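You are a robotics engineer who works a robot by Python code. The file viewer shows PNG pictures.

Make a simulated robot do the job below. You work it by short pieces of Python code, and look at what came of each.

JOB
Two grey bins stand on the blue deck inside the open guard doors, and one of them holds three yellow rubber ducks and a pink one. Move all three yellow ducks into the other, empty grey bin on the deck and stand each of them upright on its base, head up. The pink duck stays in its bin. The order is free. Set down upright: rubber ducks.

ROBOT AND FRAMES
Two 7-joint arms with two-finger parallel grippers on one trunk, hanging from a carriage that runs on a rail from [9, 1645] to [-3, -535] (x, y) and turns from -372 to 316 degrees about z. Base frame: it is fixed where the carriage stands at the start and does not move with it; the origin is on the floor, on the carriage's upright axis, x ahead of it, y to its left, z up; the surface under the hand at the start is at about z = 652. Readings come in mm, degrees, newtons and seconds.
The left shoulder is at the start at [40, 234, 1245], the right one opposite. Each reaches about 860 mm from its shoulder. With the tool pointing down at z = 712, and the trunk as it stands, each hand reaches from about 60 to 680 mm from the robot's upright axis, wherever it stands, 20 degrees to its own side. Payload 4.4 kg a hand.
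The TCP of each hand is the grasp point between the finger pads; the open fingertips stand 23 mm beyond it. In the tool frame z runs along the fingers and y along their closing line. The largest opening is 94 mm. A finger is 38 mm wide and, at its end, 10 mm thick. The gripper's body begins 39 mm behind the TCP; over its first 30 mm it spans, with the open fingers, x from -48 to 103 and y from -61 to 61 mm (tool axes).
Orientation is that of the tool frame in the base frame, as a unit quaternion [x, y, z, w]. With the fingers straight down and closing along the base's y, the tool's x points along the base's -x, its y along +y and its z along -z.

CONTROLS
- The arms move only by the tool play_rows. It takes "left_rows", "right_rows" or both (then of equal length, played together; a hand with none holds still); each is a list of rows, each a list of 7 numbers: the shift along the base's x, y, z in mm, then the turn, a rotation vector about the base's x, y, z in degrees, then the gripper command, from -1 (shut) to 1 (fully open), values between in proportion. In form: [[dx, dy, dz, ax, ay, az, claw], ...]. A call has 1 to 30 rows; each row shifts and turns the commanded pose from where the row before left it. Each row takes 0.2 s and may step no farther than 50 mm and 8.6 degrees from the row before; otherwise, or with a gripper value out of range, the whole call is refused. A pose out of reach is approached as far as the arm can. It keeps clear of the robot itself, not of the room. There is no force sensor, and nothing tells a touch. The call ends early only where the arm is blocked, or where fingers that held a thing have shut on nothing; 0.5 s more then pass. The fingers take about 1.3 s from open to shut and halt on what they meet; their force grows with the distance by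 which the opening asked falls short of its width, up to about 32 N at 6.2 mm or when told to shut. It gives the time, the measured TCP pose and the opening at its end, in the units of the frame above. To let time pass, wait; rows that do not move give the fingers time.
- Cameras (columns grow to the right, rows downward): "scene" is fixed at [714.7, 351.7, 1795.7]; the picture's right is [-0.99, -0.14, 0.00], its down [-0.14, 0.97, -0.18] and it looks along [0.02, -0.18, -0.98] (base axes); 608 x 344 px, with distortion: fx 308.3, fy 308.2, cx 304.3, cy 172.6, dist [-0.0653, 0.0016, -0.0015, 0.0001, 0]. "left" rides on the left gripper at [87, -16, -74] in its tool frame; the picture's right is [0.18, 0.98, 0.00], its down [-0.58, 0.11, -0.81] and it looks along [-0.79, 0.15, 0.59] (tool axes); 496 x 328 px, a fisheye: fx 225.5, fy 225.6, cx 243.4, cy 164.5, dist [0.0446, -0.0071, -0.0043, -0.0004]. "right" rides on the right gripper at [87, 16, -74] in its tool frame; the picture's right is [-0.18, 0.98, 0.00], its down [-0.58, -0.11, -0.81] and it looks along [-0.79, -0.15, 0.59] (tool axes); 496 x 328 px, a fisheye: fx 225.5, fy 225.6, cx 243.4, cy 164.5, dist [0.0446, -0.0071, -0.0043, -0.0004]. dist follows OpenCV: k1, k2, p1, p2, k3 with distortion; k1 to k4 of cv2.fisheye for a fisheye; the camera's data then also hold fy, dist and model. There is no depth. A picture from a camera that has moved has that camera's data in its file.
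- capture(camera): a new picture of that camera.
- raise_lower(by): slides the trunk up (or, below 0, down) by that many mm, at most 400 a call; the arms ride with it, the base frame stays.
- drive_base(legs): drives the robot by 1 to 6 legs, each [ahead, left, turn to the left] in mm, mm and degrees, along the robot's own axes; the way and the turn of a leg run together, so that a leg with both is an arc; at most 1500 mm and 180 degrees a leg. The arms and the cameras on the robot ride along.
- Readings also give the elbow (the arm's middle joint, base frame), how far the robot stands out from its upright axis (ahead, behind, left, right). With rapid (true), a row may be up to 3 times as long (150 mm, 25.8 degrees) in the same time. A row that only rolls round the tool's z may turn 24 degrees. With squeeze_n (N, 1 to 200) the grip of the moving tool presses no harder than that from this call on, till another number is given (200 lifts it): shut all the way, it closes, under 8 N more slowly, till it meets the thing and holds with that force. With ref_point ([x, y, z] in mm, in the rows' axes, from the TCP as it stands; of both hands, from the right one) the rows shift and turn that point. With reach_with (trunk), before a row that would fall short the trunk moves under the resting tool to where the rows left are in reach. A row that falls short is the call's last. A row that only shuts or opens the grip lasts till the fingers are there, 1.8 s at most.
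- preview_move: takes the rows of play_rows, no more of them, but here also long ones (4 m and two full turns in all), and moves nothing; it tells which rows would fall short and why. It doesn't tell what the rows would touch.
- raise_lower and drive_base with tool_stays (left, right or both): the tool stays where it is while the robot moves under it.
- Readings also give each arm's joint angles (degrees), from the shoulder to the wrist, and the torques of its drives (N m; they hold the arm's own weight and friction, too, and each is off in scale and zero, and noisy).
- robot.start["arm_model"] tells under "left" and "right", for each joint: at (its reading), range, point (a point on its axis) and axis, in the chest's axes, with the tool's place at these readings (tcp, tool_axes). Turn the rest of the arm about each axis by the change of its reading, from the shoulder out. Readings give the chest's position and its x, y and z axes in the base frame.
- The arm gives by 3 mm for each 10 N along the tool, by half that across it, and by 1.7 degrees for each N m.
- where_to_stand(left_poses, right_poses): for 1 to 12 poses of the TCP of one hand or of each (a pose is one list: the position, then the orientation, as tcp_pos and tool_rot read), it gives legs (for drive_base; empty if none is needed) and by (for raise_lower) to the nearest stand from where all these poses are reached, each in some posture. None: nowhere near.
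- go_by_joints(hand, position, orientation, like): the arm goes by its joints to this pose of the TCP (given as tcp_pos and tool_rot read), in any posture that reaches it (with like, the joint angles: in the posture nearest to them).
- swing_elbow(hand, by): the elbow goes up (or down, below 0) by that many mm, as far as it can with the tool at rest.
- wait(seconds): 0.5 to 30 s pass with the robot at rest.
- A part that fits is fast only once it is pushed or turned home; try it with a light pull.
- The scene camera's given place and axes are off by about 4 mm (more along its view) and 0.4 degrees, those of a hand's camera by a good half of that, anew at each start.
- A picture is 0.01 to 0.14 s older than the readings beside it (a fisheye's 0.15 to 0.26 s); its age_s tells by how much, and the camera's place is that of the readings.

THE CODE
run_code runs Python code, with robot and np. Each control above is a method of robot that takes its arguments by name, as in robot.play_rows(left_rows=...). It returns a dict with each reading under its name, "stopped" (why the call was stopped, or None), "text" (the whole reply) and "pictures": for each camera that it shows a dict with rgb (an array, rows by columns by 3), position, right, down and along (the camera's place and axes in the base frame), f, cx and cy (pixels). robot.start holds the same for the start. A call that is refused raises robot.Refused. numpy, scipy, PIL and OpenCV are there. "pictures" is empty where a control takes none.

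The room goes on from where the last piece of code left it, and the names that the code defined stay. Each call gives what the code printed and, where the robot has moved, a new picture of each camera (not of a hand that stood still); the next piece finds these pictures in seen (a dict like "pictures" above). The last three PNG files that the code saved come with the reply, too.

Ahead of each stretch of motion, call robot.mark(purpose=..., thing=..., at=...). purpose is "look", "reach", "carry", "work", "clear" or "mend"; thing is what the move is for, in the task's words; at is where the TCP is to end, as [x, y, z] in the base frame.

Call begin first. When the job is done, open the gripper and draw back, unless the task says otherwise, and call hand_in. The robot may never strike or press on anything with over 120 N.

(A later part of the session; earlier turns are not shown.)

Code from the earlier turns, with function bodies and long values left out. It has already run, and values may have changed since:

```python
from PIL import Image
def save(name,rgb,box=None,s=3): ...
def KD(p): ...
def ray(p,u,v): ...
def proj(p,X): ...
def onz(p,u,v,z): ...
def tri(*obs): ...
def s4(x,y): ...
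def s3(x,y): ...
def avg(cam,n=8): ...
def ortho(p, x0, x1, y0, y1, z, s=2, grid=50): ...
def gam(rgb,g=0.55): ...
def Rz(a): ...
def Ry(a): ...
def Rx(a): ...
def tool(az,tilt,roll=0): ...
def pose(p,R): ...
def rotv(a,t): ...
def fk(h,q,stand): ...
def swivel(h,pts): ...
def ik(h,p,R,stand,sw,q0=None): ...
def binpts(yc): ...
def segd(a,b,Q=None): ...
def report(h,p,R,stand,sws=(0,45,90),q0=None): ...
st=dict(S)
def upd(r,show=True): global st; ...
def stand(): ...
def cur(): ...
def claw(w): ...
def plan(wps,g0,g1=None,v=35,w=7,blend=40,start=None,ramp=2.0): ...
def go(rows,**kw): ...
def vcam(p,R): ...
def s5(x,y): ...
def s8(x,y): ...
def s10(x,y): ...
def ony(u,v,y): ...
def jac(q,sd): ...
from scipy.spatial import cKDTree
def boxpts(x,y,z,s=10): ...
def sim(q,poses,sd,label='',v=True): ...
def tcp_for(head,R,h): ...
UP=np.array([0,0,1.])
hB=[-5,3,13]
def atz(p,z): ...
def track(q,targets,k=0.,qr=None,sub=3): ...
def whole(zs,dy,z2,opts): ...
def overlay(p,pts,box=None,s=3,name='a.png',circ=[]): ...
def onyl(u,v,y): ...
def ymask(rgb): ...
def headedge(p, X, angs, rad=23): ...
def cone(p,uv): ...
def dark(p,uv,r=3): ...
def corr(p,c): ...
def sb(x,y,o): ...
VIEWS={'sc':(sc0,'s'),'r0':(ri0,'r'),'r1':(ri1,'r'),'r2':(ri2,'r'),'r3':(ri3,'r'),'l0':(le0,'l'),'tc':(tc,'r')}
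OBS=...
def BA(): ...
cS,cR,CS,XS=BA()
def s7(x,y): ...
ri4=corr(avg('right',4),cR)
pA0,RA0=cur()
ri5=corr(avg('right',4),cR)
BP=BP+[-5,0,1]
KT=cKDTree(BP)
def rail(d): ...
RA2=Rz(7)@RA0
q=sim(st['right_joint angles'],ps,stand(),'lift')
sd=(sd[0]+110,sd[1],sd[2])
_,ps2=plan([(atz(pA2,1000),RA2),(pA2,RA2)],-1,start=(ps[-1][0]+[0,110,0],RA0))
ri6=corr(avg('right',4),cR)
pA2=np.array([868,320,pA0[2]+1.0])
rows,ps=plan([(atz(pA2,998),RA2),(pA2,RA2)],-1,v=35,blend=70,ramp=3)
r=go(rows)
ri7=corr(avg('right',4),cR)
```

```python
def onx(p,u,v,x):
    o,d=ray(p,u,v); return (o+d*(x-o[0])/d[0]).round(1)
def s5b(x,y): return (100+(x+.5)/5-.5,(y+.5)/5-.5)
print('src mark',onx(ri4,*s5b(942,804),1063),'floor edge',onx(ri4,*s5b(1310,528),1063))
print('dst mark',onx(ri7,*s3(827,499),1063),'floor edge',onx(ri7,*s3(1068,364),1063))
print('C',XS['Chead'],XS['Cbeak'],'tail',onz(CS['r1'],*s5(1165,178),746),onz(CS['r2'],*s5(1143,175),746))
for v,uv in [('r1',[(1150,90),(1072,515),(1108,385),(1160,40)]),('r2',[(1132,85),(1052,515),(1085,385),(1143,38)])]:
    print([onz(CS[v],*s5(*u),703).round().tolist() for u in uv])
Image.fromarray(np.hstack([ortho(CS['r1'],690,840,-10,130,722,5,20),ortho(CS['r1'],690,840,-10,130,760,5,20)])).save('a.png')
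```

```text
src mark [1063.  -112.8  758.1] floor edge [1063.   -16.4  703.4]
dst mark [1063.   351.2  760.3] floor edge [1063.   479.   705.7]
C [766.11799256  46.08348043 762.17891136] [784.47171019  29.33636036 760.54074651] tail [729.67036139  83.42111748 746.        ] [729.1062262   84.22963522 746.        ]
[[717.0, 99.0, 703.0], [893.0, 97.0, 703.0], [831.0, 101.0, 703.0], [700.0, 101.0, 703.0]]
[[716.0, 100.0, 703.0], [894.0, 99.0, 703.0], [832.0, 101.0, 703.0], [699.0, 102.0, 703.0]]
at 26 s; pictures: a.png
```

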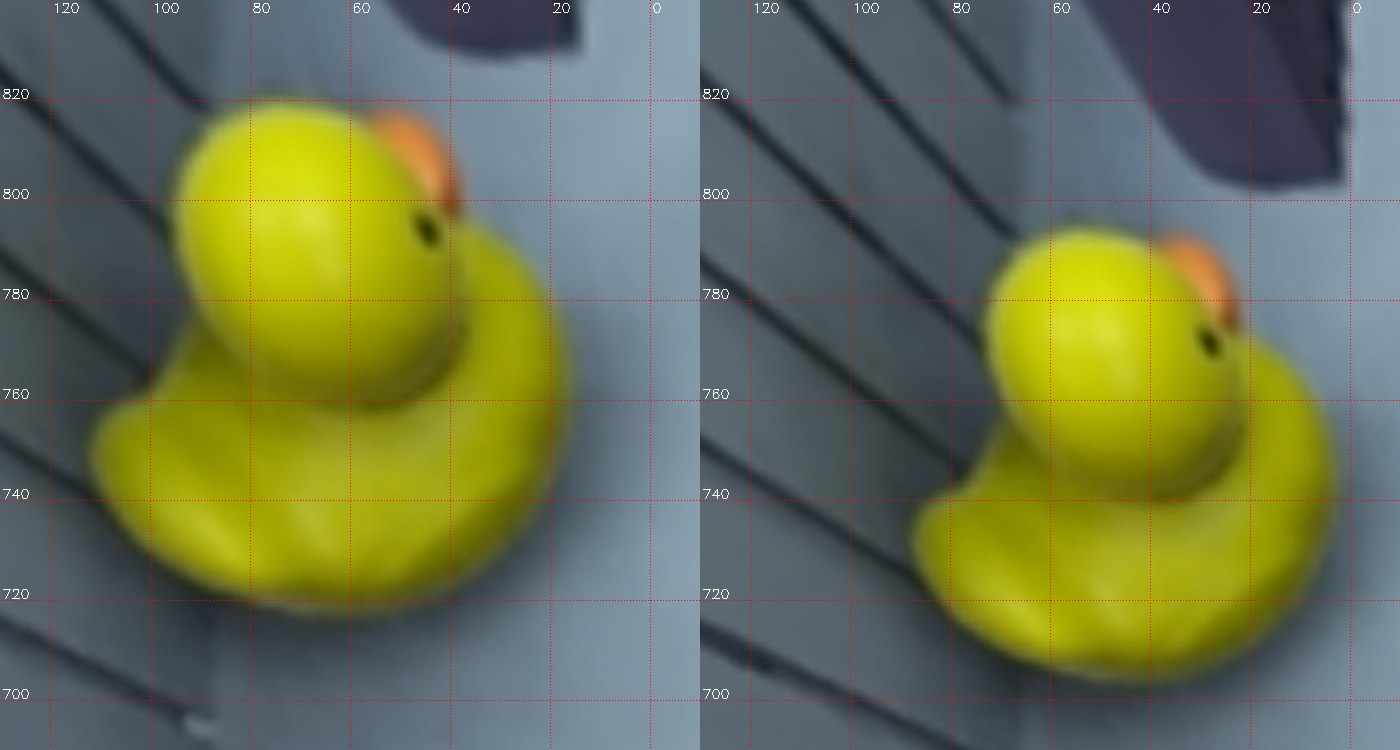

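```python
RC=tool(46,30);hC=[6,2,13];headC=np.array([766.5,47,759.5]);gC=tcp_for(headC,RC,hC)
p,R=cur()
up=p-R[:,2]*55
robot.mark(purpose='clear',thing='far yellow rubber duck',at=up.round().tolist())
rows,ps=plan([(up,R)],claw(64),v=25)
q=sim(st['right_joint angles'],ps,stand(),'clear')
def wpsC(p,R): return [(atz(p,950)-[15,10,0],Rz(8)@R),(atz(gC,950)-[10,25,0],RC),(gC-RC[:,2]*45,RC)]
_,ps2=plan(wpsC(up,R),1,start=(up,R),v=40,blend=60);sim(q,ps2,stand(),'toC')
r=go([[0,0,0,0,0,0,claw(64)]]+rows)
ri8=corr(avg('right',4),cR)
save('a.png',gam(ri8['rgb'],.8),None,2)
```

```text
clear     n= 5 q [ 36  64 -46  62  48 -60  66] sw 86 reach 633 clr up/fore/wrist/grip/floor [69 46 60 48 43] err 0.1 0.0 dq 6 lim 43 elb ymin 58
toC       n=17 q [  52  105 -113   93  112   -1   -9] sw 146 reach 530 clr up/fore/wrist/grip/floor [106  81  80  14  79] err 0.0 0.0 dq 21 lim 29 elb ymin -163
stopped None t 27.9
   right_tcp_pos [841.8, 317.9, 820.3]
   right_tool_rot [-0.04, 0.968, 0.011, 0.248]
   right_gripper_width 64.4
   right_joint angles [35.5, 64.3, -45.6, 62.5, 47.2, -60.1, 66.2]
   right_joint torques [12.67, 16.35, 6.74, 2.04, -0.27, 0.33, 0.08]
   right_elbow [585.7, 57.7, 1058.6]
   robot x, y, heading [-1.6, 107.7, 68.5]
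   chest position [0.3, 110.2, 1194.7]
   swivel 86 wrist [764. 311. 964.] reach 631 axis-dist upper 172 fore 105
at 28 s; pictures: scene, right, a.png
```

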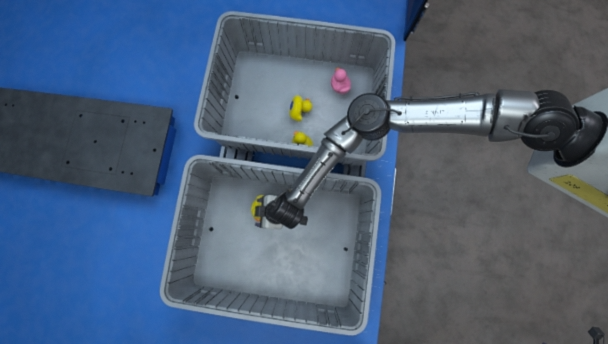

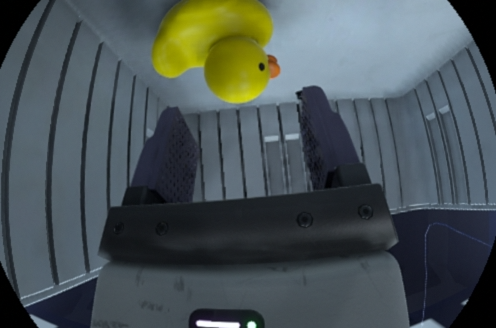

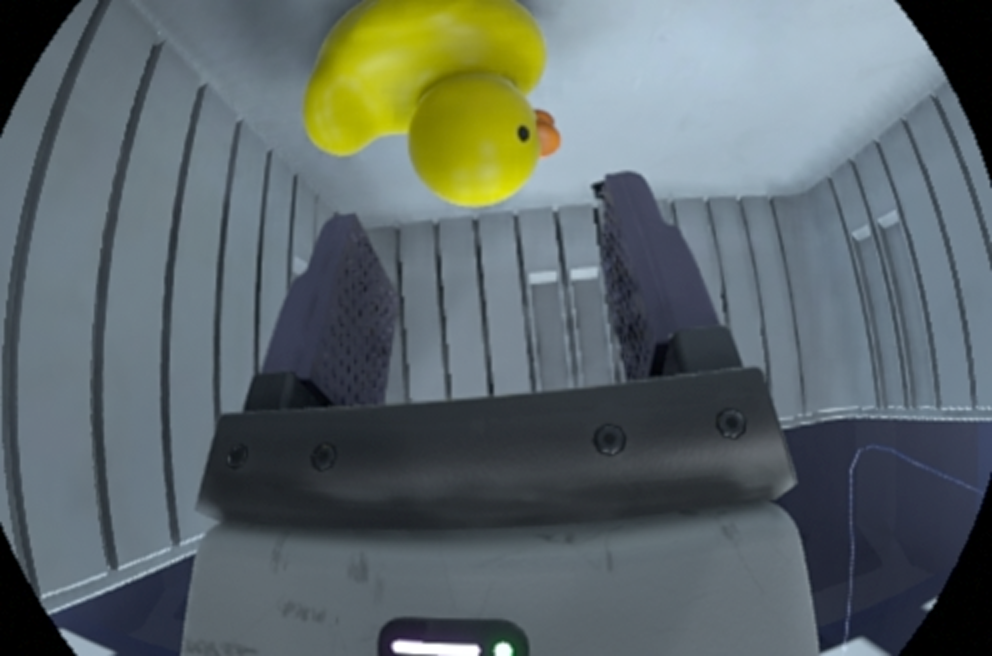

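```python
headB=np.array([761.5,-87,728.5])
def rest(tC,azC2=20,hC2=[750,330,759.5],tB=25):
    q=st['right_joint angles'];s0=cur();sd=stand()
    def seg(wps,lab,**k):
        nonlocal q,s0
        rows,ps=plan(wps,1,start=s0,**k);q=sim(q,ps,sd,lab);s0=ps[-1]
    RC=tool(46,tC);gC=tcp_for(headC,RC,hC);p,R=s0
    seg([(atz(p,955)-[15,10,0],Rz(8)@R),(atz(gC,955)-[5,25,0],RC),(gC-RC[:,2]*45,RC)],'toC',v=40,blend=60)
    seg([(gC,RC)],'grasp',v=18)
    RC2=tool(azC2,tC);pC2=tcp_for(hC2,RC2,hC)
    seg([(atz(gC,1000)-[0,20,0],RC),(atz(pC2,1000),RC2),(pC2,RC2)],'place C',blend=60)
    RB=tool(-1,tB);gB=tcp_for(headB,RB,hB)
    seg([(pC2-RC2[:,2]*50,RC2),(atz(pC2,950)-[20,0,0],RC2),(atz(gB,950)-[10,0,0],RB),(gB-RB[:,2]*50,RB),(gB,RB)],'grasp B')
for tC in (15,20,25,30): print(tC);rest(tC)
```

```text
15
toC       n=17 q [ 35 102 -93  88 113 -20  -6] sw 144 reach 549 clr up/fore/wrist/grip/floor [106  81  68   7  86] err 0.1 0.0 dq 13 lim 31 elb ymin -137
grasp     n= 5 q [ 36  96 -96  81 118 -18 -10] sw 146 reach 574 clr up/fore/wrist/grip/floor [238  62  37   2  42] err 0.0 0.0 dq 2 lim 45 elb ymin -101
place C   n=24 q [ 22  60 -31  72  53 -67  51] sw 79 reach 604 clr up/fore/wrist/grip/floor [61 40 41  2 42] err 0.1 0.0 dq 12 lim 28 elb ymin -147
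grasp B   n=26 q [  74  101 -146   83   23  -12  124] sw 158 reach 567 clr up/fore/wrist/grip/floor [66 46 67 28  5] err 0.2 0.0 dq 12 lim 1 elb ymin -165
20
toC       n=17 q [ 39 103 -98  90 114 -13  -6] sw 146 reach 541 clr up/fore/wrist/grip/floor [106  81  75  10  84] err 0.1 0.0 dq 15 lim 30 elb ymin -146
grasp     n= 5 q [  42   96 -104   83  121  -11  -13] sw 147 reach 568 clr up/fore/wrist/grip/floor [239  70  45   3  42] err 0.1 0.0 dq 2 lim 43 elb ymin -109
place C   n=24 q [ 19  61 -31  75  48 -63  55] sw 81 reach 593 clr up/fore/wrist/grip/floor [62 36 49  3 42] err 0.1 0.0 dq 12 lim 27 elb ymin -157
grasp B   n=26 q [  76  101 -147   83   25  -13  121] sw 157 reach 567 clr up/fore/wrist/grip/floor [67 42 60 28  5] err 0.2 0.0 dq 11 lim 0 elb ymin -162
25
toC       n=17 q [  44  104 -104   91  114   -6   -8] sw 147 reach 534 clr up/fore/wrist/grip/floor [106  81  79  11  82] err 0.1 0.0 dq 17 lim 29 elb ymin -155
grasp     n= 5 q [  55   98 -117   84  123   -6  -17] sw 147 reach 563 clr up/fore/wrist/grip/floor [235  78  53   1  41] err 0.1 0.0 dq 4 lim 30 elb ymin -118
place C   n=24 q [ 19  63 -35  78  44 -59  62] sw 85 reach 583 clr up/fore/wrist/grip/floor [72 33 52  3 41] err 0.2 0.0 dq 13 lim 26 elb ymin -168
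grasp B   n=26 q [  75  101 -146   83   24  -13  122] sw 158 reach 567 clr up/fore/wrist/grip/floor [78 39 53 28  5] err 0.2 0.0 dq 10 lim 1 elb ymin -161
30
toC       n=17 q [  52  105 -113   93  113   -1   -9] sw 146 reach 530 clr up/fore/wrist/grip/floor [106  81  79  14  79] err 0.0 0.0 dq 21 lim 29 elb ymin -166
grasp     n= 5 q [  74  100 -133   85  116   -2  -14] sw 143 reach 559 clr up/fore/wrist/grip/floor [223  87  62   2  40] err 0.1 0.0 dq 7 lim 14 elb ymin -131
place C   n=24 q [ 27  68 -51  81  41 -53  74] sw 96 reach 574 clr up/fore/wrist/grip/floor [103  34  46   4  40] err 0.2 0.0 dq 16 lim 19 elb ymin -184
grasp B   n=26 q [  74  101 -146   83   23  -12  123] sw 158 reach 567 clr up/fore/wrist/grip/floor [109  39  47  28   5] err 0.2 0.0 dq 10 lim 1 elb ymin -166
at 28 s; pictures: none, as the robot has not moved
```

```python
RC=tool(49,25);hC=[5,2,13];gC=tcp_for(headC,RC,hC);p,R=cur()
robot.mark(purpose='reach',thing='yellow rubber duck by the bin wall',at=gC.round().tolist())
rows,ps=plan([(atz(p,955)-[15,10,0],Rz(8)@R),(atz(gC,955)-[5,28,0],RC),(gC-RC[:,2]*45,RC)],claw(64),v=40,blend=60)
sim(st['right_joint angles'],ps,stand(),'toC')
t=robot.preview_move(right_rows=rows)['text'];print(t)
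if t.startswith('every'):
    r=go(rows)
    ri9raw=avg('right',4);ri9=corr(ri9raw,cR)
    overlay(ri9,[headC,XS['Cbeak']]+[[x,97,703] for x in range(700,1000,25)],None,3,'a.png',[(headC,23.3)])
```

```text
toC       n=17 q [  51  105 -110   91  120   -9  -19] sw 144 reach 538 clr up/fore/wrist/grip/floor [106  81  79  13  81] err 0.2 0.0 dq 18 lim 29 elb ymin -162
every row is in reach
stopped None t 31.7
   right_tcp_pos [755.0, 31.0, 815.3]
   right_tool_rot [-0.405, 0.888, 0.091, 0.197]
   right_gripper_width 64.4
   right_joint angles [52.1, 104.8, -110.3, 90.7, 118.6, -8.8, -17.2]
   right_joint torques [-0.14, 14.33, 4.95, -1.31, -0.03, 0.48, 0.17]
   right_elbow [556.1, -130.6, 1228.4]
   robot x, y, heading [-1.6, 107.6, 68.5]
   chest position [0.3, 110.2, 1195.0]
   swivel 144 wrist [710. -21. 961.] reach 538 axis-dist upper 327 fore 139
at 32 s; pictures: scene, right, a.png
```

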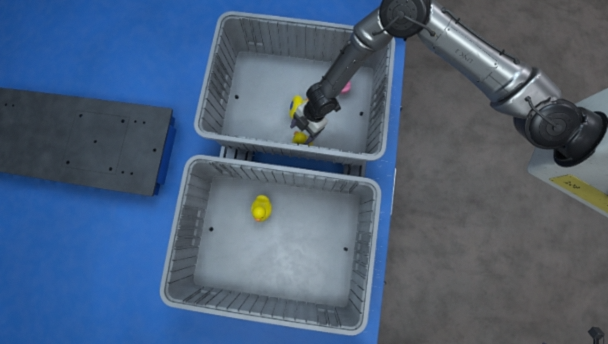

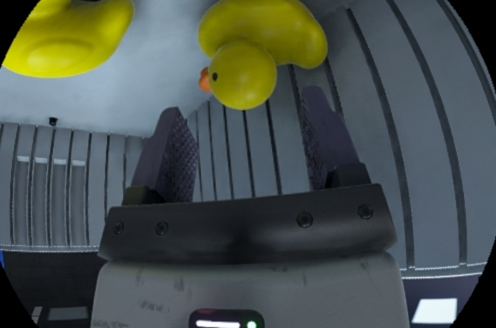

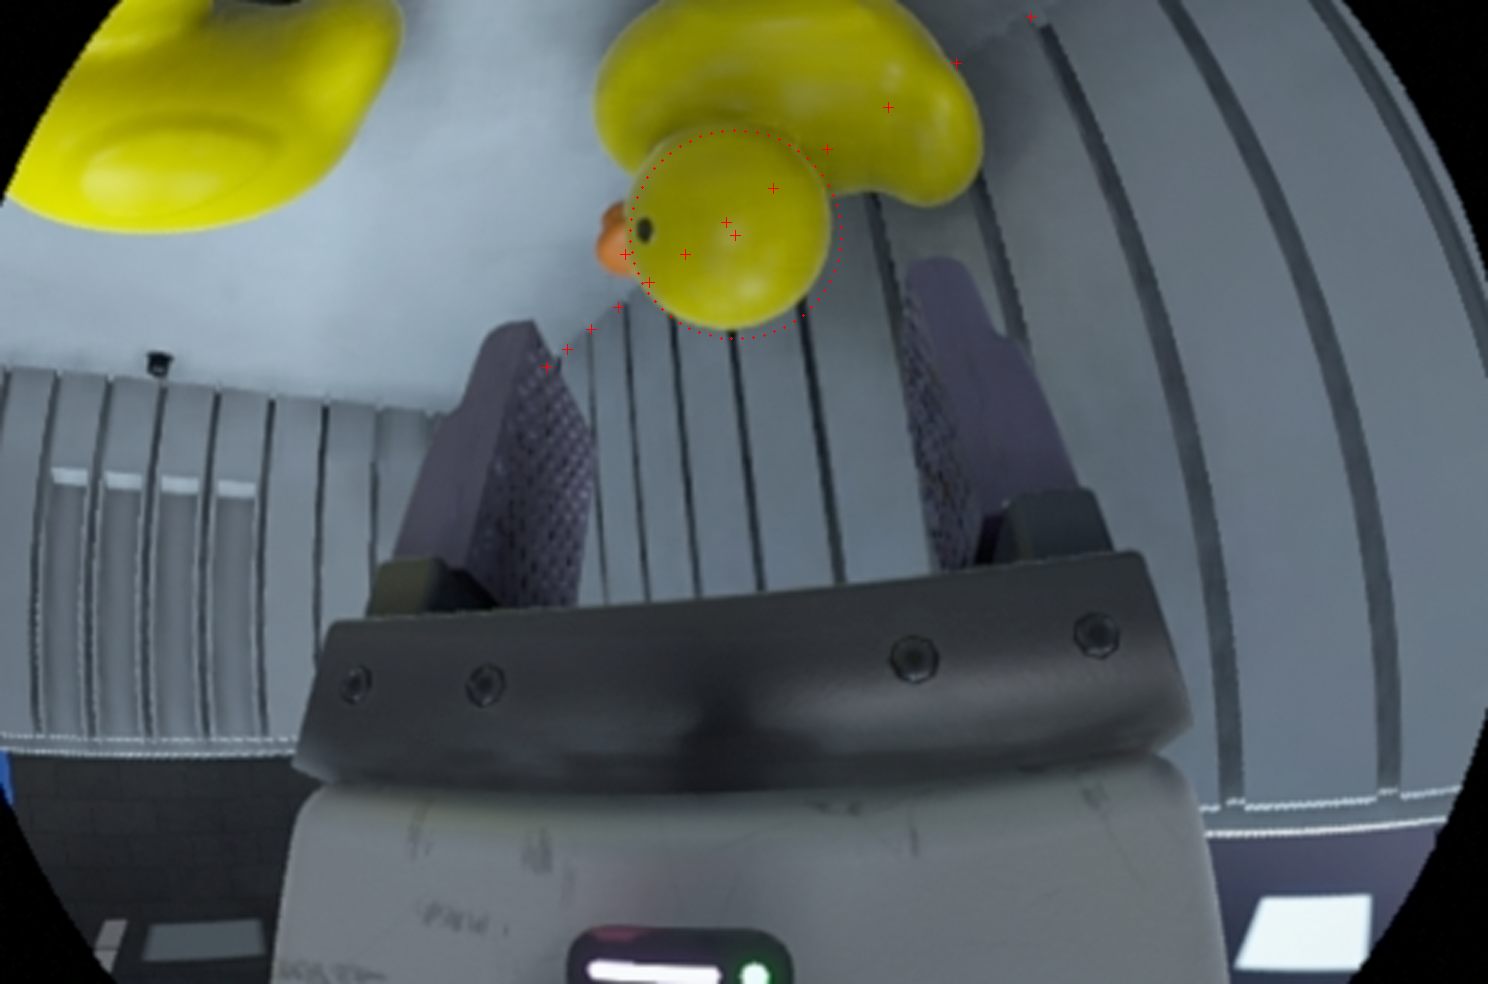

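```python
uv=headedge(ri9,headC+[1,-1,-2],np.r_[np.arange(-15,150,8)]);n,a=cone(ri9,uv);print(1/np.sin(a),ri9['position']+n*23.25/np.sin(a),proj(ri9,ri9['position']+n))
VIEWS['r9']=(ri9raw,'r')
OBS['Chead'].append(('r9',s3(727,227),.8));OBS['Cbeak'].append(('r9',s3(618,240),2));OBS['screw'].append(('r9',s3(159,363),.7))
for k,u in [('m1',(70,476)),('m2',(123,481)),('m3',(180,485))]: OBS[k].append(('r9',s3(*u),.7))
OBS['Ceye']=[('r1',s5(996,329),.4),('r2',s5(971,327),.4),('r9',s3(645,230),.4)]
cS,cR,CS,XS=BA()
print(onz(CS['r9'],*s3(930,160),742))
save('a.png',gam(ri9['rgb'],.8),(170,0,360,125),7)
```

```text
6.8378110028548695 [769.44633472  47.05255152 755.45270171] [[241.65761108  75.18414488]]
rms 0.5 scene [1.16 0.11 3.14 0.01 0.22 0.22] right [-0.37 -0.57  1.79  0.14  0.16 -0.1 ]
screw [1029.8  -98.7  706.6] [2.1 1.3 2.1]
Ahead [ 923.5 -143.   756.9] [3.  1.4 2.7]
Aeye [ 907.1 -125.   767.4] [2.1 1.1 2. ]
Abeak [ 922.3 -118.   760.3] [2.6 1.3 2.5]
Bhead [762.2 -87.6 730.7] [1.7 1.2 2.9]
Beye [ 750.8 -100.4  738.2] [1.6 1.1 2.6]
Bbeak [ 762.5 -111.7  732.6] [2.  1.2 3.3]
Chead [768.8  46.5 757.4] [1.6 1.8 2.3]
Cbeak [786.4  28.9 757.5] [2.2 1.6 2.9]
m2 [1063.6 -114.8  760.6] [2.4 1.4 1.9]
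m3 [1064.   -82.9  760.3] [2.5 1.4 2.1]
dscrew [1033.1  397.7  708.6] [3.6 2.4 4.7]
m1 [1063.4 -146.2  760.7] [2.4 1.5 1.9]
Ceye [768.7  24.5 765.7] [1.6 1.6 2. ]
[734.56445772  82.06349919 742.        ]
at 32 s; pictures: a.png
```

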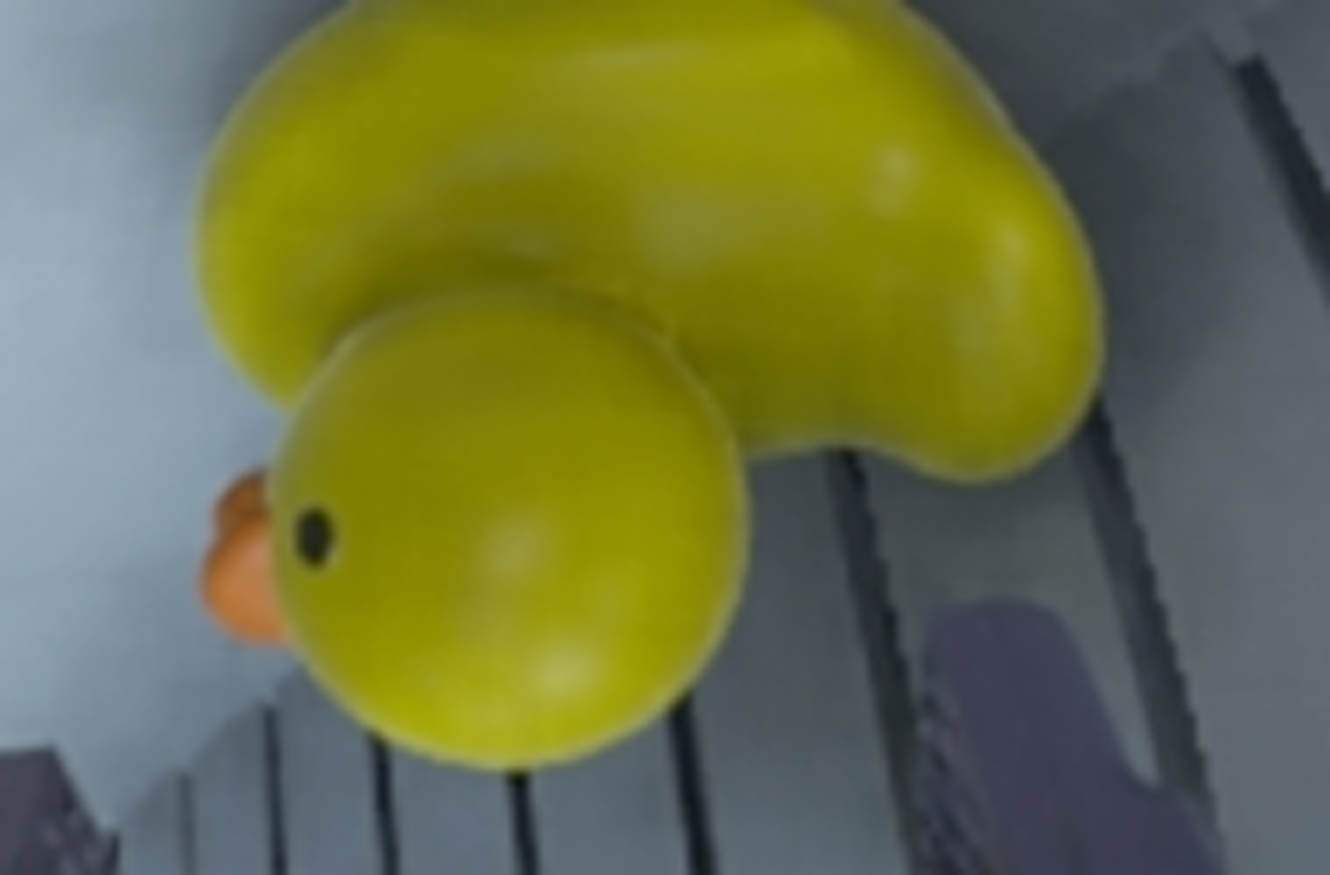

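```python
headC=np.array([769.1,46.7,756.3]);RC=tool(46,25);hC=[5.5,2,12.5];gC=tcp_for(headC,RC,hC)
robot.mark(purpose='reach',thing='yellow rubber duck by the bin wall',at=gC.round().tolist())
rows,ps=plan([(gC,RC)],claw(64),v=18)
print(gC,'finger max y',(gC+RC@np.array([-19,44,23]))[1],(gC+RC@np.array([-19,50,-5]))[1])
r=go(rows)
ri10=corr(avg('right',4),cR);pC0,RC0=cur()
uv=headedge(ri10,headC,np.r_[np.arange(10,150,8)]);n,a=cone(ri10,uv);h=ri10['position']+n*23.25/np.sin(a);ht=RC0.T@(h-pC0);print('head',h,ht)
if not r['stopped'] and np.abs(ht-hC).max()<4: r=go([[0,0,0,0,0,0,-1]],squeeze_n=20)
ri11=corr(avg('right',4),cR)
save('a.png',gam(np.hstack([ri10['rgb'][:220,130:380],ri11['rgb'][:220,130:380]]),.8),None,3)
```

```text
[770.33164679  45.0962945  769.95324778] finger max y 95.04032592050969 90.69610433470305
stopped None t 33.1
   right_tcp_pos [770.2, 44.4, 771.2]
   right_tool_rot [-0.381, 0.899, 0.089, 0.198]
   right_gripper_width 64.2
   right_joint angles [61.5, 97.4, -122.3, 82.8, 128.4, -6.7, -22.7]
   right_joint torques [1.19, 9.5, 3.25, -1.65, 0.03, 0.33, 0.07]
   right_elbow [573.5, -101.3, 1189.4]
   robot x, y, heading [-1.6, 107.6, 68.5]
   chest position [1.3, 108.7, 1195.0]
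   swivel 146 wrist [723.  -6. 918.] reach 567 axis-dist upper 298 fore 110
head [772.46354648  50.04728774 756.60791294] [ 1.08433443  2.15614071 15.62433302]
at 33 s; pictures: scene, right, a.png
```

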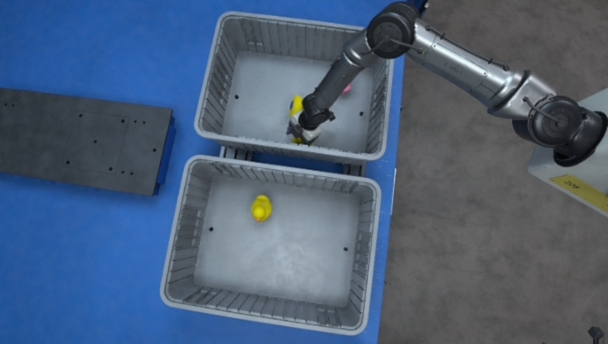

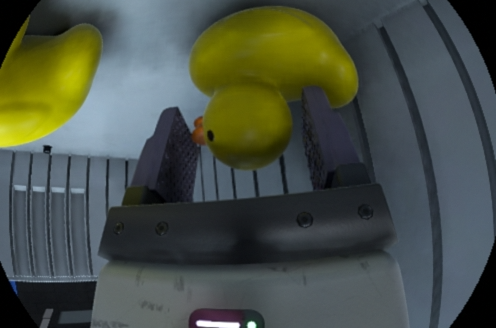

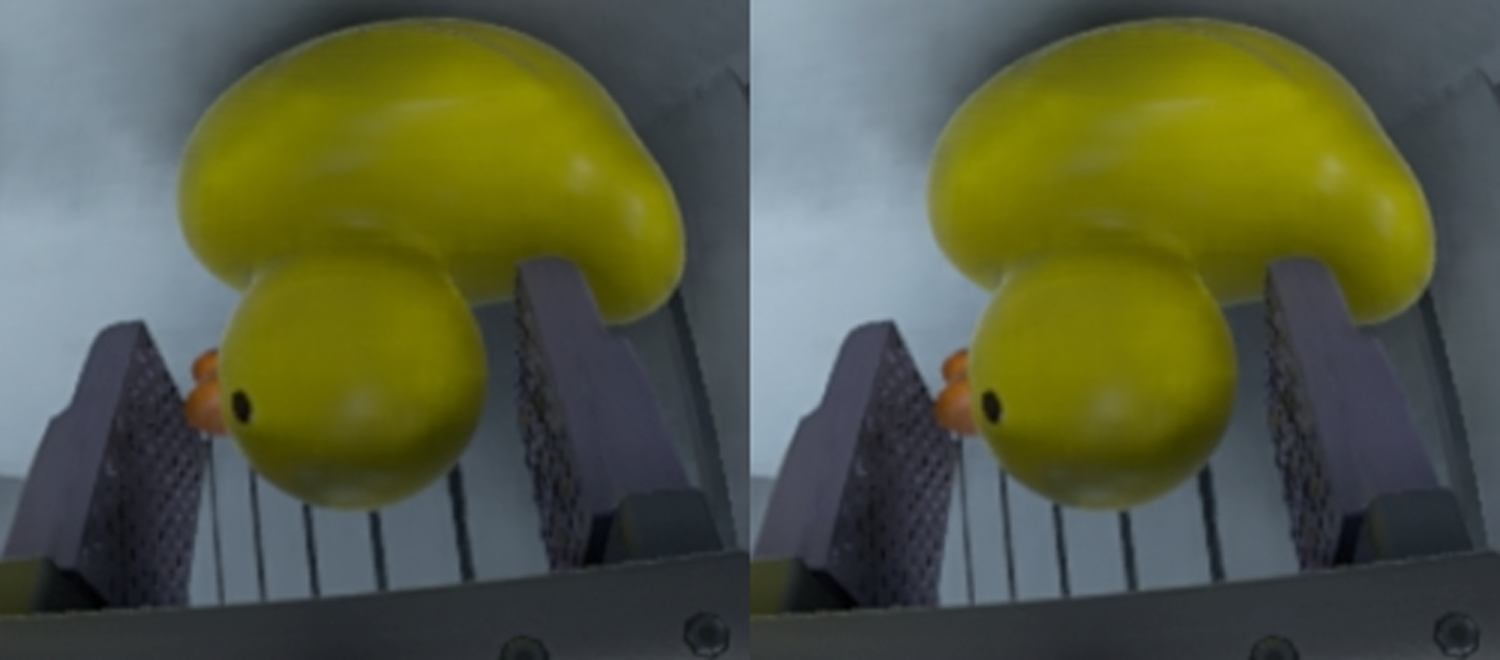

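```python
o,d=ray(ri10,247,125);h=o+d*23.25/np.sin(44.8/225.5);print(h,RC0.T@(h-pC0))
r=go([[0,0,0,0,0,0,-1]],squeeze_n=20)
ri11=corr(avg('right',4),cR)
save('a.png',gam(np.hstack([ri10['rgb'][:220,130:380],ri11['rgb'][:220,130:380]]),.8),None,3)
def rest(azC2,xy,tB=25):
    q=st['right_joint angles'];s0=cur();sd=stand()
    def seg(wps,lab,**k):
        nonlocal q,s0
        rows,ps=plan(wps,1,start=s0,**k);q=sim(q,ps,sd,lab);s0=ps[-1]
    RC2=Rz(azC2-46)@RC0;pC2=np.array([*xy,pC0[2]+1.5])
    seg([(pC0+[0,-12,40],RC0),(atz(pC0,1005)-[0,35,0],RC0),(atz(pC2,1000),RC2),(pC2,RC2)],'place C',blend=60,v=38)
    RB=tool(-1,tB);gB=tcp_for(headB,RB,hB)
    seg([(pC2-RC2[:,2]*50,RC2),(atz(pC2,950)-[20,0,0],RC2),(atz(gB,950)-[10,0,0],RB),(gB-RB[:,2]*50,RB),(gB,RB)],'grasp B')
for a in [(20,(745,325)),(30,(740,340)),(46,(745,355)),(15,(735,315))]: print(a);rest(*a)
```

```text
[770.63807053  48.74386005 757.32005313] [ 2.78190374  2.57230892 14.04842303]
stopped None t 34.4
   right_tcp_pos [771.3, 44.4, 769.8]
   right_tool_rot [-0.382, 0.898, 0.085, 0.2]
   right_gripper_width 50.5
   right_joint angles [60.6, 97.1, -121.9, 82.8, 127.8, -6.0, -22.0]
   right_joint torques [1.29, 10.76, 3.38, -1.87, 0.01, 0.32, 0.09]
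   right_elbow [571.4, -99.6, 1188.8]
   robot x, y, heading [-1.6, 107.6, 68.5]
   chest position [1.2, 108.9, 1194.9]
   swivel 146 wrist [722.  -6. 916.] reach 567 axis-dist upper 298 fore 109
(20, (745, 325))
place C   n=23 q [ 17  63 -32  80  43 -59  63] sw 84 reach 578 clr up/fore/wrist/grip/floor [68 29 48  2 39] err 0.2 0.0 dq 15 lim 25 elb ymin -179
grasp B   n=26 q [  74  101 -146   83   23  -12  124] sw 158 reach 566 clr up/fore/wrist/grip/floor [73 35 49 28  5] err 0.2 0.0 dq 10 lim 1 elb ymin -159
(30, (740, 340))
place C   n=23 q [ 19  64 -36  79  47 -55  53] sw 86 reach 580 clr up/fore/wrist/grip/floor [74 32 52  3 39] err 0.2 0.0 dq 12 lim 25 elb ymin -179
grasp B   n=26 q [  75  101 -146   83   24  -13  122] sw 157 reach 566 clr up/fore/wrist/grip/floor [80 38 52 28  5] err 0.2 0.0 dq 10 lim 1 elb ymin -163
(46, (745, 355))
place C   n=24 q [ 25  65 -43  75  57 -47  33] sw 89 reach 594 clr up/fore/wrist/grip/floor [86 36 52  2 39] err 0.2 0.0 dq 8 lim 25 elb ymin -180
grasp B   n=27 q [  75  101 -146   83   24  -13  122] sw 158 reach 566 clr up/fore/wrist/grip/floor [92 41 52 28  5] err 0.2 0.0 dq 10 lim 1 elb ymin -169
(15, (735, 315))
place C   n=23 q [ 14  63 -30  83  41 -62  70] sw 84 reach 567 clr up/fore/wrist/grip/floor [66 27 43  2 39] err 0.2 0.0 dq 16 lim 24 elb ymin -179
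grasp B   n=25 q [  72  100 -145   83   21  -12  126] sw 159 reach 566 clr up/fore/wrist/grip/floor [72 33 45 28  5] err 0.2 0.0 dq 11 lim 2 elb ymin -157
at 34 s; pictures: scene, right, a.png
```

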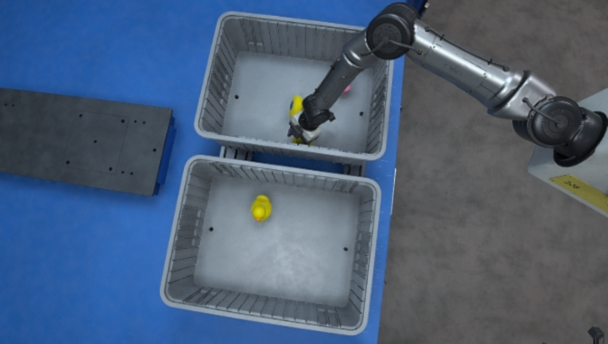

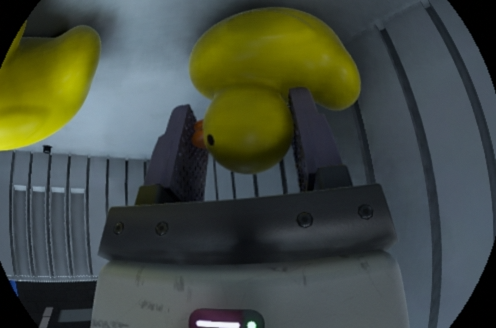

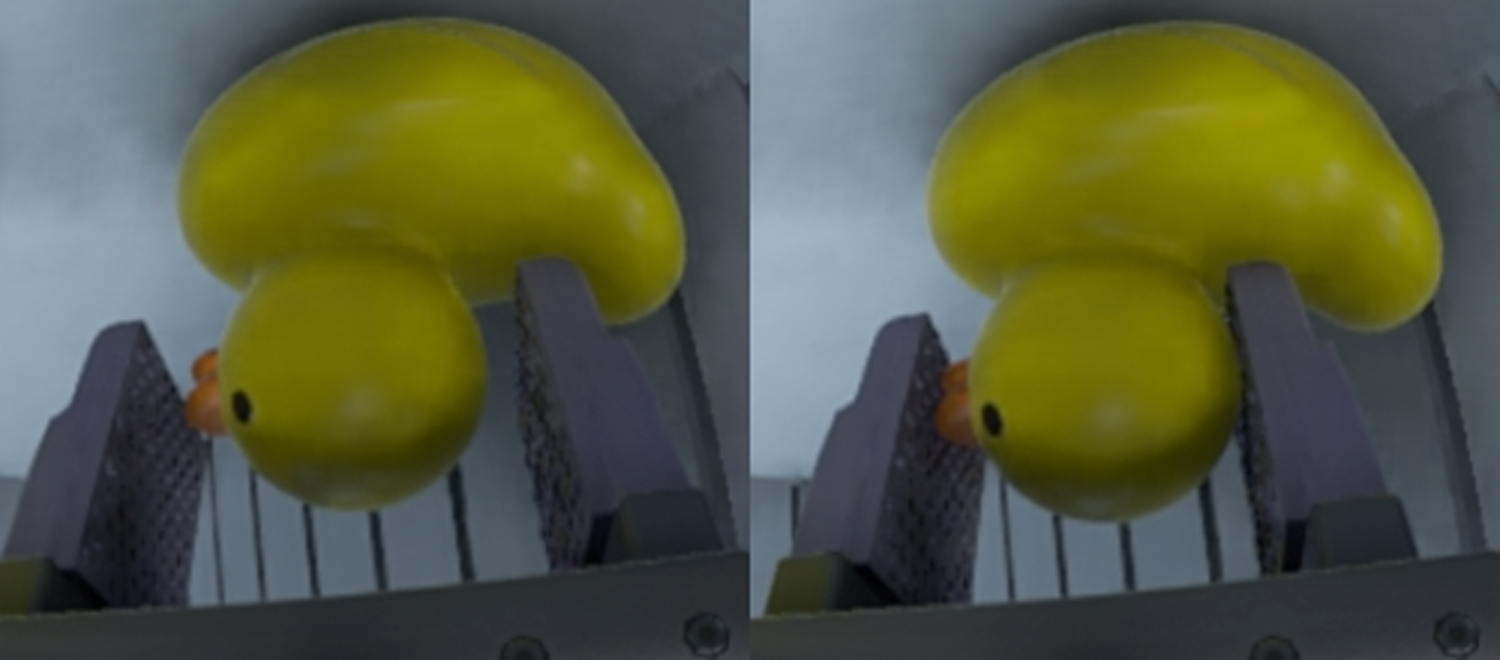

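```python
pC0,RC0=cur()
RC2=Rz(18-46)@RC0;pC2=np.array([742,324,pC0[2]+1.2])
robot.mark(purpose='carry',thing='yellow rubber duck by the bin wall',at=pC2.round().tolist())
rows,ps=plan([(pC0+[0,-16,22],RC0),(atz(pC0,1008)-[0,38,0],RC0),(atz(pC2,1003),RC2),(pC2,RC2)],-1,blend=55,v=38,ramp=3)
sim(st['right_joint angles'],ps,stand(),'place C')
# the duck's own clearance of the bins
dk=boxpts((-58,30),(-34,34),(-54,-15),8);dk=dk[((dk[:,0]+14)/46)**2+(dk[:,1]/36)**2<1]@Rz(-45).T+headC;dkt=(dk-pC0)@RC0
print([int(KT.query(dkt@R.T+p)[0].min()) for p,R in ps])
t=robot.preview_move(right_rows=rows)['text'];print(t)
if t.startswith('every'):
    r=go(rows)
    ri12=corr(avg('right',4),cR)
    save('a.png',gam(np.hstack([ri11['rgb'][:220,130:380],ri12['rgb'][:220,130:380]]),.8),None,3)
```

```text
place C   n=24 q [ 14  60 -26  80  40 -63  62] sw 79 reach 577 clr up/fore/wrist/grip/floor [48 24 50  2 38] err 0.2 0.0 dq 15 lim 24 elb ymin -180
[2, 7, 14, 22, 29, 35, 39, 43, 45, 46, 45, 45, 44, 44, 60, 80, 90, 93, 90, 88, 85, 83, 82, 81]
every row is in reach
stopped stopped in row 7 (right hand): the held thing left the tool; the commanded pose is now the measured one t 36.1
   right_tcp_pos [771.0, 13.3, 939.5]
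   right_tool_rot [-0.382, 0.898, 0.083, 0.201]
   right_gripper_width 38.7
   right_joint angles [48.8, 118.8, -93.7, 97.4, 114.5, -23.8, -11.8]
   right_joint torques [-1.42, 14.33, 6.01, -2.49, 0.07, 0.57, 0.11]
   right_elbow [510.3, -170.4, 1294.3]
   robot x, y, heading [-1.7, 107.7, 68.5]
   chest position [0.5, 108.0, 1195.4]
   swivel 133 wrist [ 722.  -38. 1087.] reach 510 axis-dist upper 375 fore 239
at 36 s; pictures: scene, right, a.png
```

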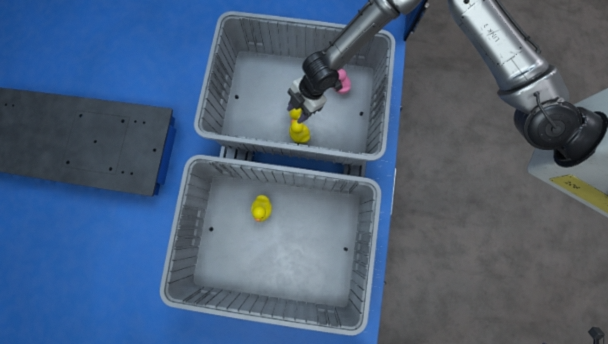

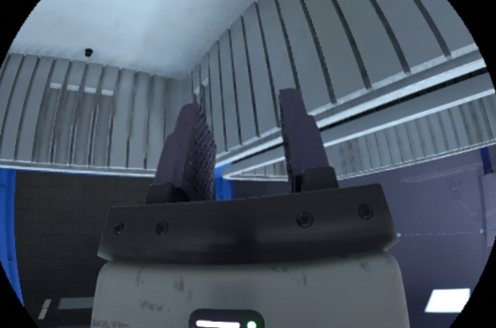

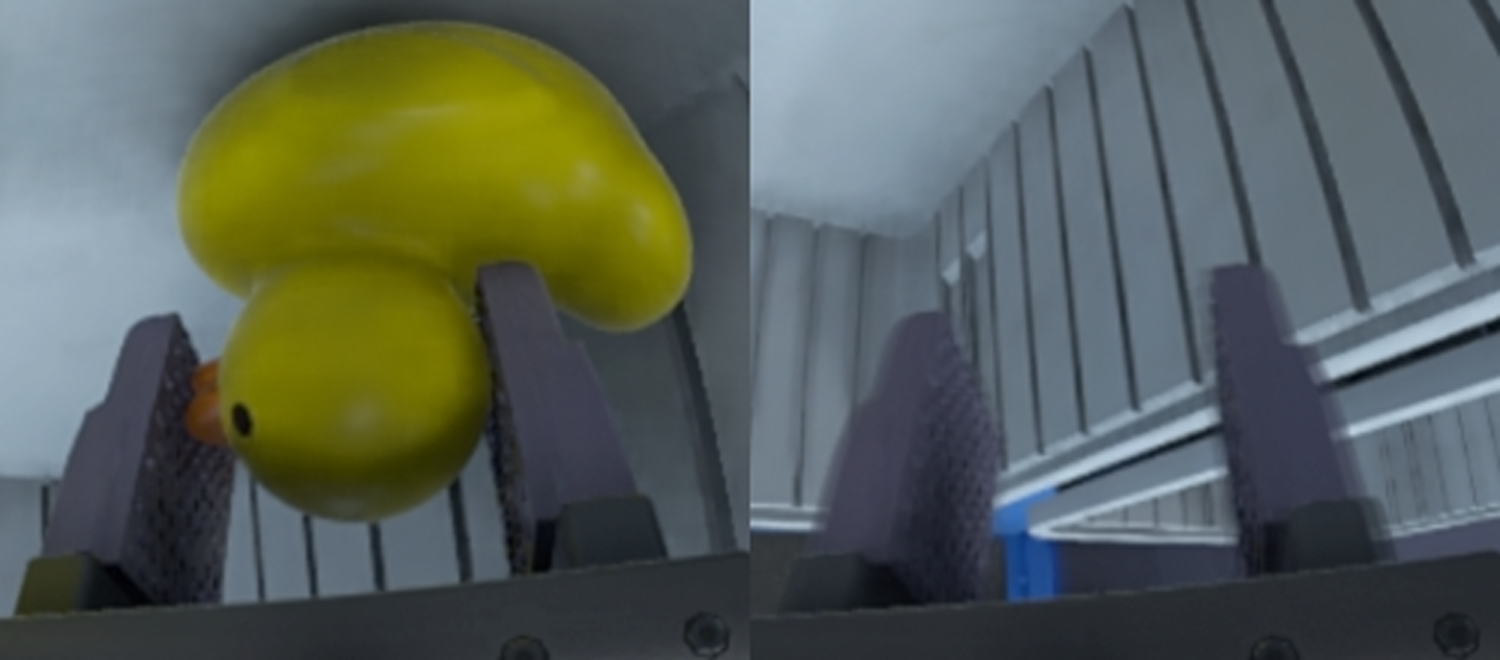

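```python
rr=robot.capture(camera='scene');print(rr['text'])
sc4=corr(avg('scene'),cS)
save('a.png',sc4['rgb'],(245,55,365,160),10)
Image.fromarray(ortho(sc4,620,900,-260,100,730,3,20)).save('b.png')
```

```text
taken
at 37 s; pictures: a.png, b.png
```

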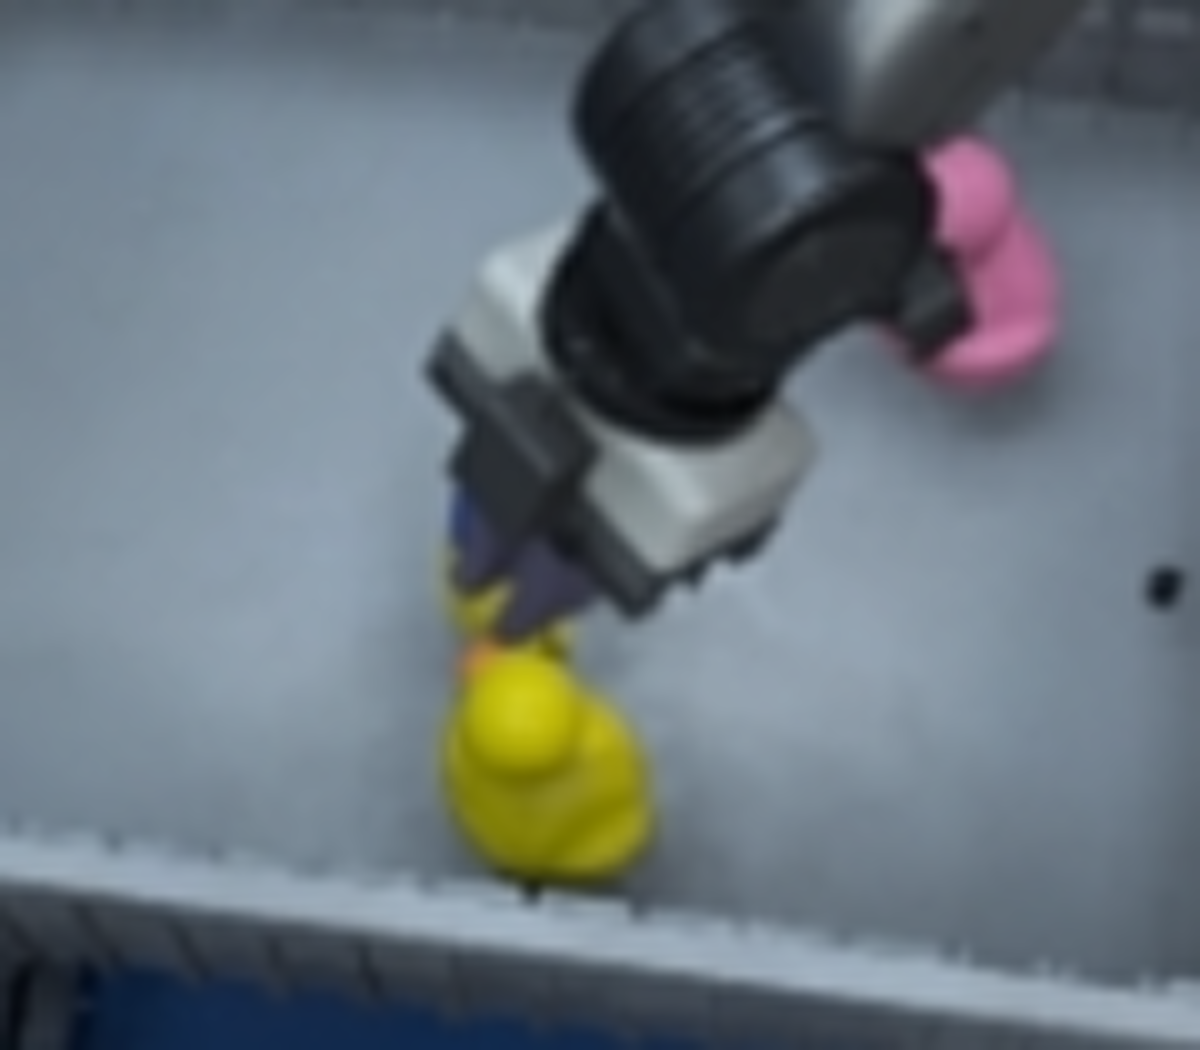

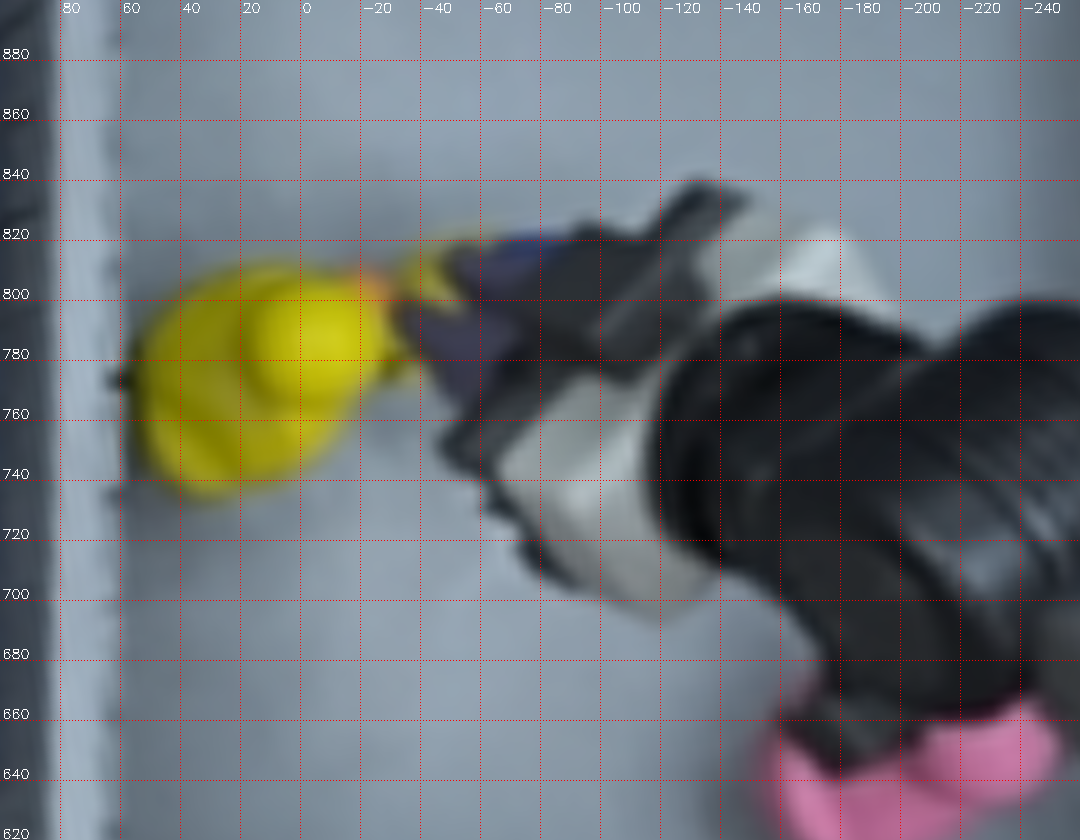

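```python
headC=onz(sc4,*s10(521,718),756.5);print(headC,onz(sc4,*s10(480,660),759),onz(sc4,*s10(605,840),742))
def binpts(yc):
    out=[]
    for z in np.linspace(704,892,20):
        k=(z-704)/188
        for o in ([0] if z<890 else [0,10,22]):
            hx=264+k*11+o;hy=187+k*13+o
            for x in np.linspace(-hx,hx,60): out+= [[802+x,yc-hy,z],[802+x,yc+hy,z]]
            for y in np.linspace(-hy,hy,45): out+= [[802-hx,yc+y,z],[802+hx,yc+y,z]]
    return np.array(out)
RC=tool(136,0);hC=[0,0,5];gC=tcp_for(headC,RC,hC)
def rest(azC2,xy,tB=25):
    q=st['right_joint angles'];s0=cur();sd=stand()
    def seg(wps,lab,**k):
        nonlocal q,s0
        rows,ps=plan(wps,1,start=s0,**k);q=sim(q,ps,sd,lab);s0=ps[-1]
    seg([(gC+UP*55,RC)],'pre',w=8);seg([(gC,RC)],'grasp',v=18)
    RC2=tool(azC2,0);pC2=np.array([*xy,gC[2]+1.5])
    seg([(atz(gC,995),Rz((azC2-136)*.2)@RC),(atz(pC2,995),Rz((azC2-136)*.75)@RC),(pC2+UP*40,RC2),(pC2,RC2)],'place C',blend=55,v=35)
    RB=tool(-1,tB);gB=tcp_for(headB,RB,hB)
    seg([(pC2-RC2[:,2]*50,RC2),(atz(pC2,950),RC2),(atz(gB,950)-[10,0,0],RB),(gB-RB[:,2]*50,RB),(gB,RB)],'grasp B')
for a in [(20,(725,310)),(45,(735,320))]: print(a);rest(*a)
```

```text
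[784.00575196   5.36363453 756.5       ] [801.08178071 -13.04017721 759.        ] [749.34370311  41.25266448 742.        ]
(20, (725, 310))
pre       n=14 q [  62   99 -111   75  112  -45 -102] sw 135 reach 595 clr up/fore/wrist/grip/floor [238  98  73  31  90] err 0.0 0.0 dq 9 lim 29 elb ymin -175
grasp     n= 6 q [  59   91 -119   68  124  -37 -108] sw 146 reach 617 clr up/fore/wrist/grip/floor [214  70  45  28  34] err 0.0 0.0 dq 3 lim 28 elb ymin -104
place C   n=25 q [ 48  68 -76  68  85 -61  48] sw 105 reach 615 clr up/fore/wrist/grip/floor [126  56  48  28  36] err 0.1 0.0 dq 11 lim 29 elb ymin -162
grasp B   n=25 q [  74  100 -146   83   22  -13  124] sw 158 reach 567 clr up/fore/wrist/grip/floor [132  62  61  29   5] err 0.2 0.0 dq 18 lim 1 elb ymin -216
(45, (735, 320))
pre       n=14 q [  62   99 -111   75  112  -45 -102] sw 135 reach 595 clr up/fore/wrist/grip/floor [238  98  73  31  90] err 0.0 0.0 dq 9 lim 29 elb ymin -175
grasp     n= 6 q [  59   91 -119   68  124  -37 -108] sw 146 reach 617 clr up/fore/wrist/grip/floor [214  70  45  28  34] err 0.0 0.0 dq 3 lim 28 elb ymin -104
place C   n=25 q [ 49  66 -76  64  85 -62  21] sw 103 reach 627 clr up/fore/wrist/grip/floor [119  61  48  28  36] err 0.2 0.0 dq 10 lim 29 elb ymin -162
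grasp B   n=26 q [  75  101 -146   83   23  -13  123] sw 158 reach 567 clr up/fore/wrist/grip/floor [124  66  71  28   5] err 0.2 0.0 dq 17 lim 1 elb ymin -220
at 37 s; pictures: none, as the robot has not moved
```

```python
RC=tool(130,0);hC=[3,0,6];gC=tcp_for(headC,RC,hC)
robot.mark(purpose='mend',thing='yellow rubber duck that slipped',at=gC.round().tolist())
rows,ps=plan([(gC+UP*55,RC)],claw(64),w=8)
t=robot.preview_move(right_rows=rows)['text'];print(t)
if t.startswith('every'):
    r=go(rows)
    ri13raw=avg('right',4);ri13=corr(ri13raw,cR)
    overlay(ri13,[headC],(100,0,400,220),5,'a.png',[(headC,23.3)])
```

```text
every row is in reach
stopped None t 40.3
   right_tcp_pos [782.8, 7.9, 818.8]
   right_tool_rot [0.907, -0.422, 0.0, 0.001]
   right_gripper_width 64.1
   right_joint angles [60.0, 99.3, -109.0, 75.7, 111.7, -45.2, -95.0]
   right_joint torques [1.28, 11.86, 5.02, -2.77, 0.01, 0.16, 0.16]
   right_elbow [568.5, -105.1, 1204.2]
   robot x, y, heading [-1.6, 107.6, 68.5]
   chest position [0.7, 107.6, 1195.4]
   swivel 135 wrist [782.   5. 981.] reach 592 axis-dist upper 308 fore 130
at 40 s; pictures: scene, right, a.png
```

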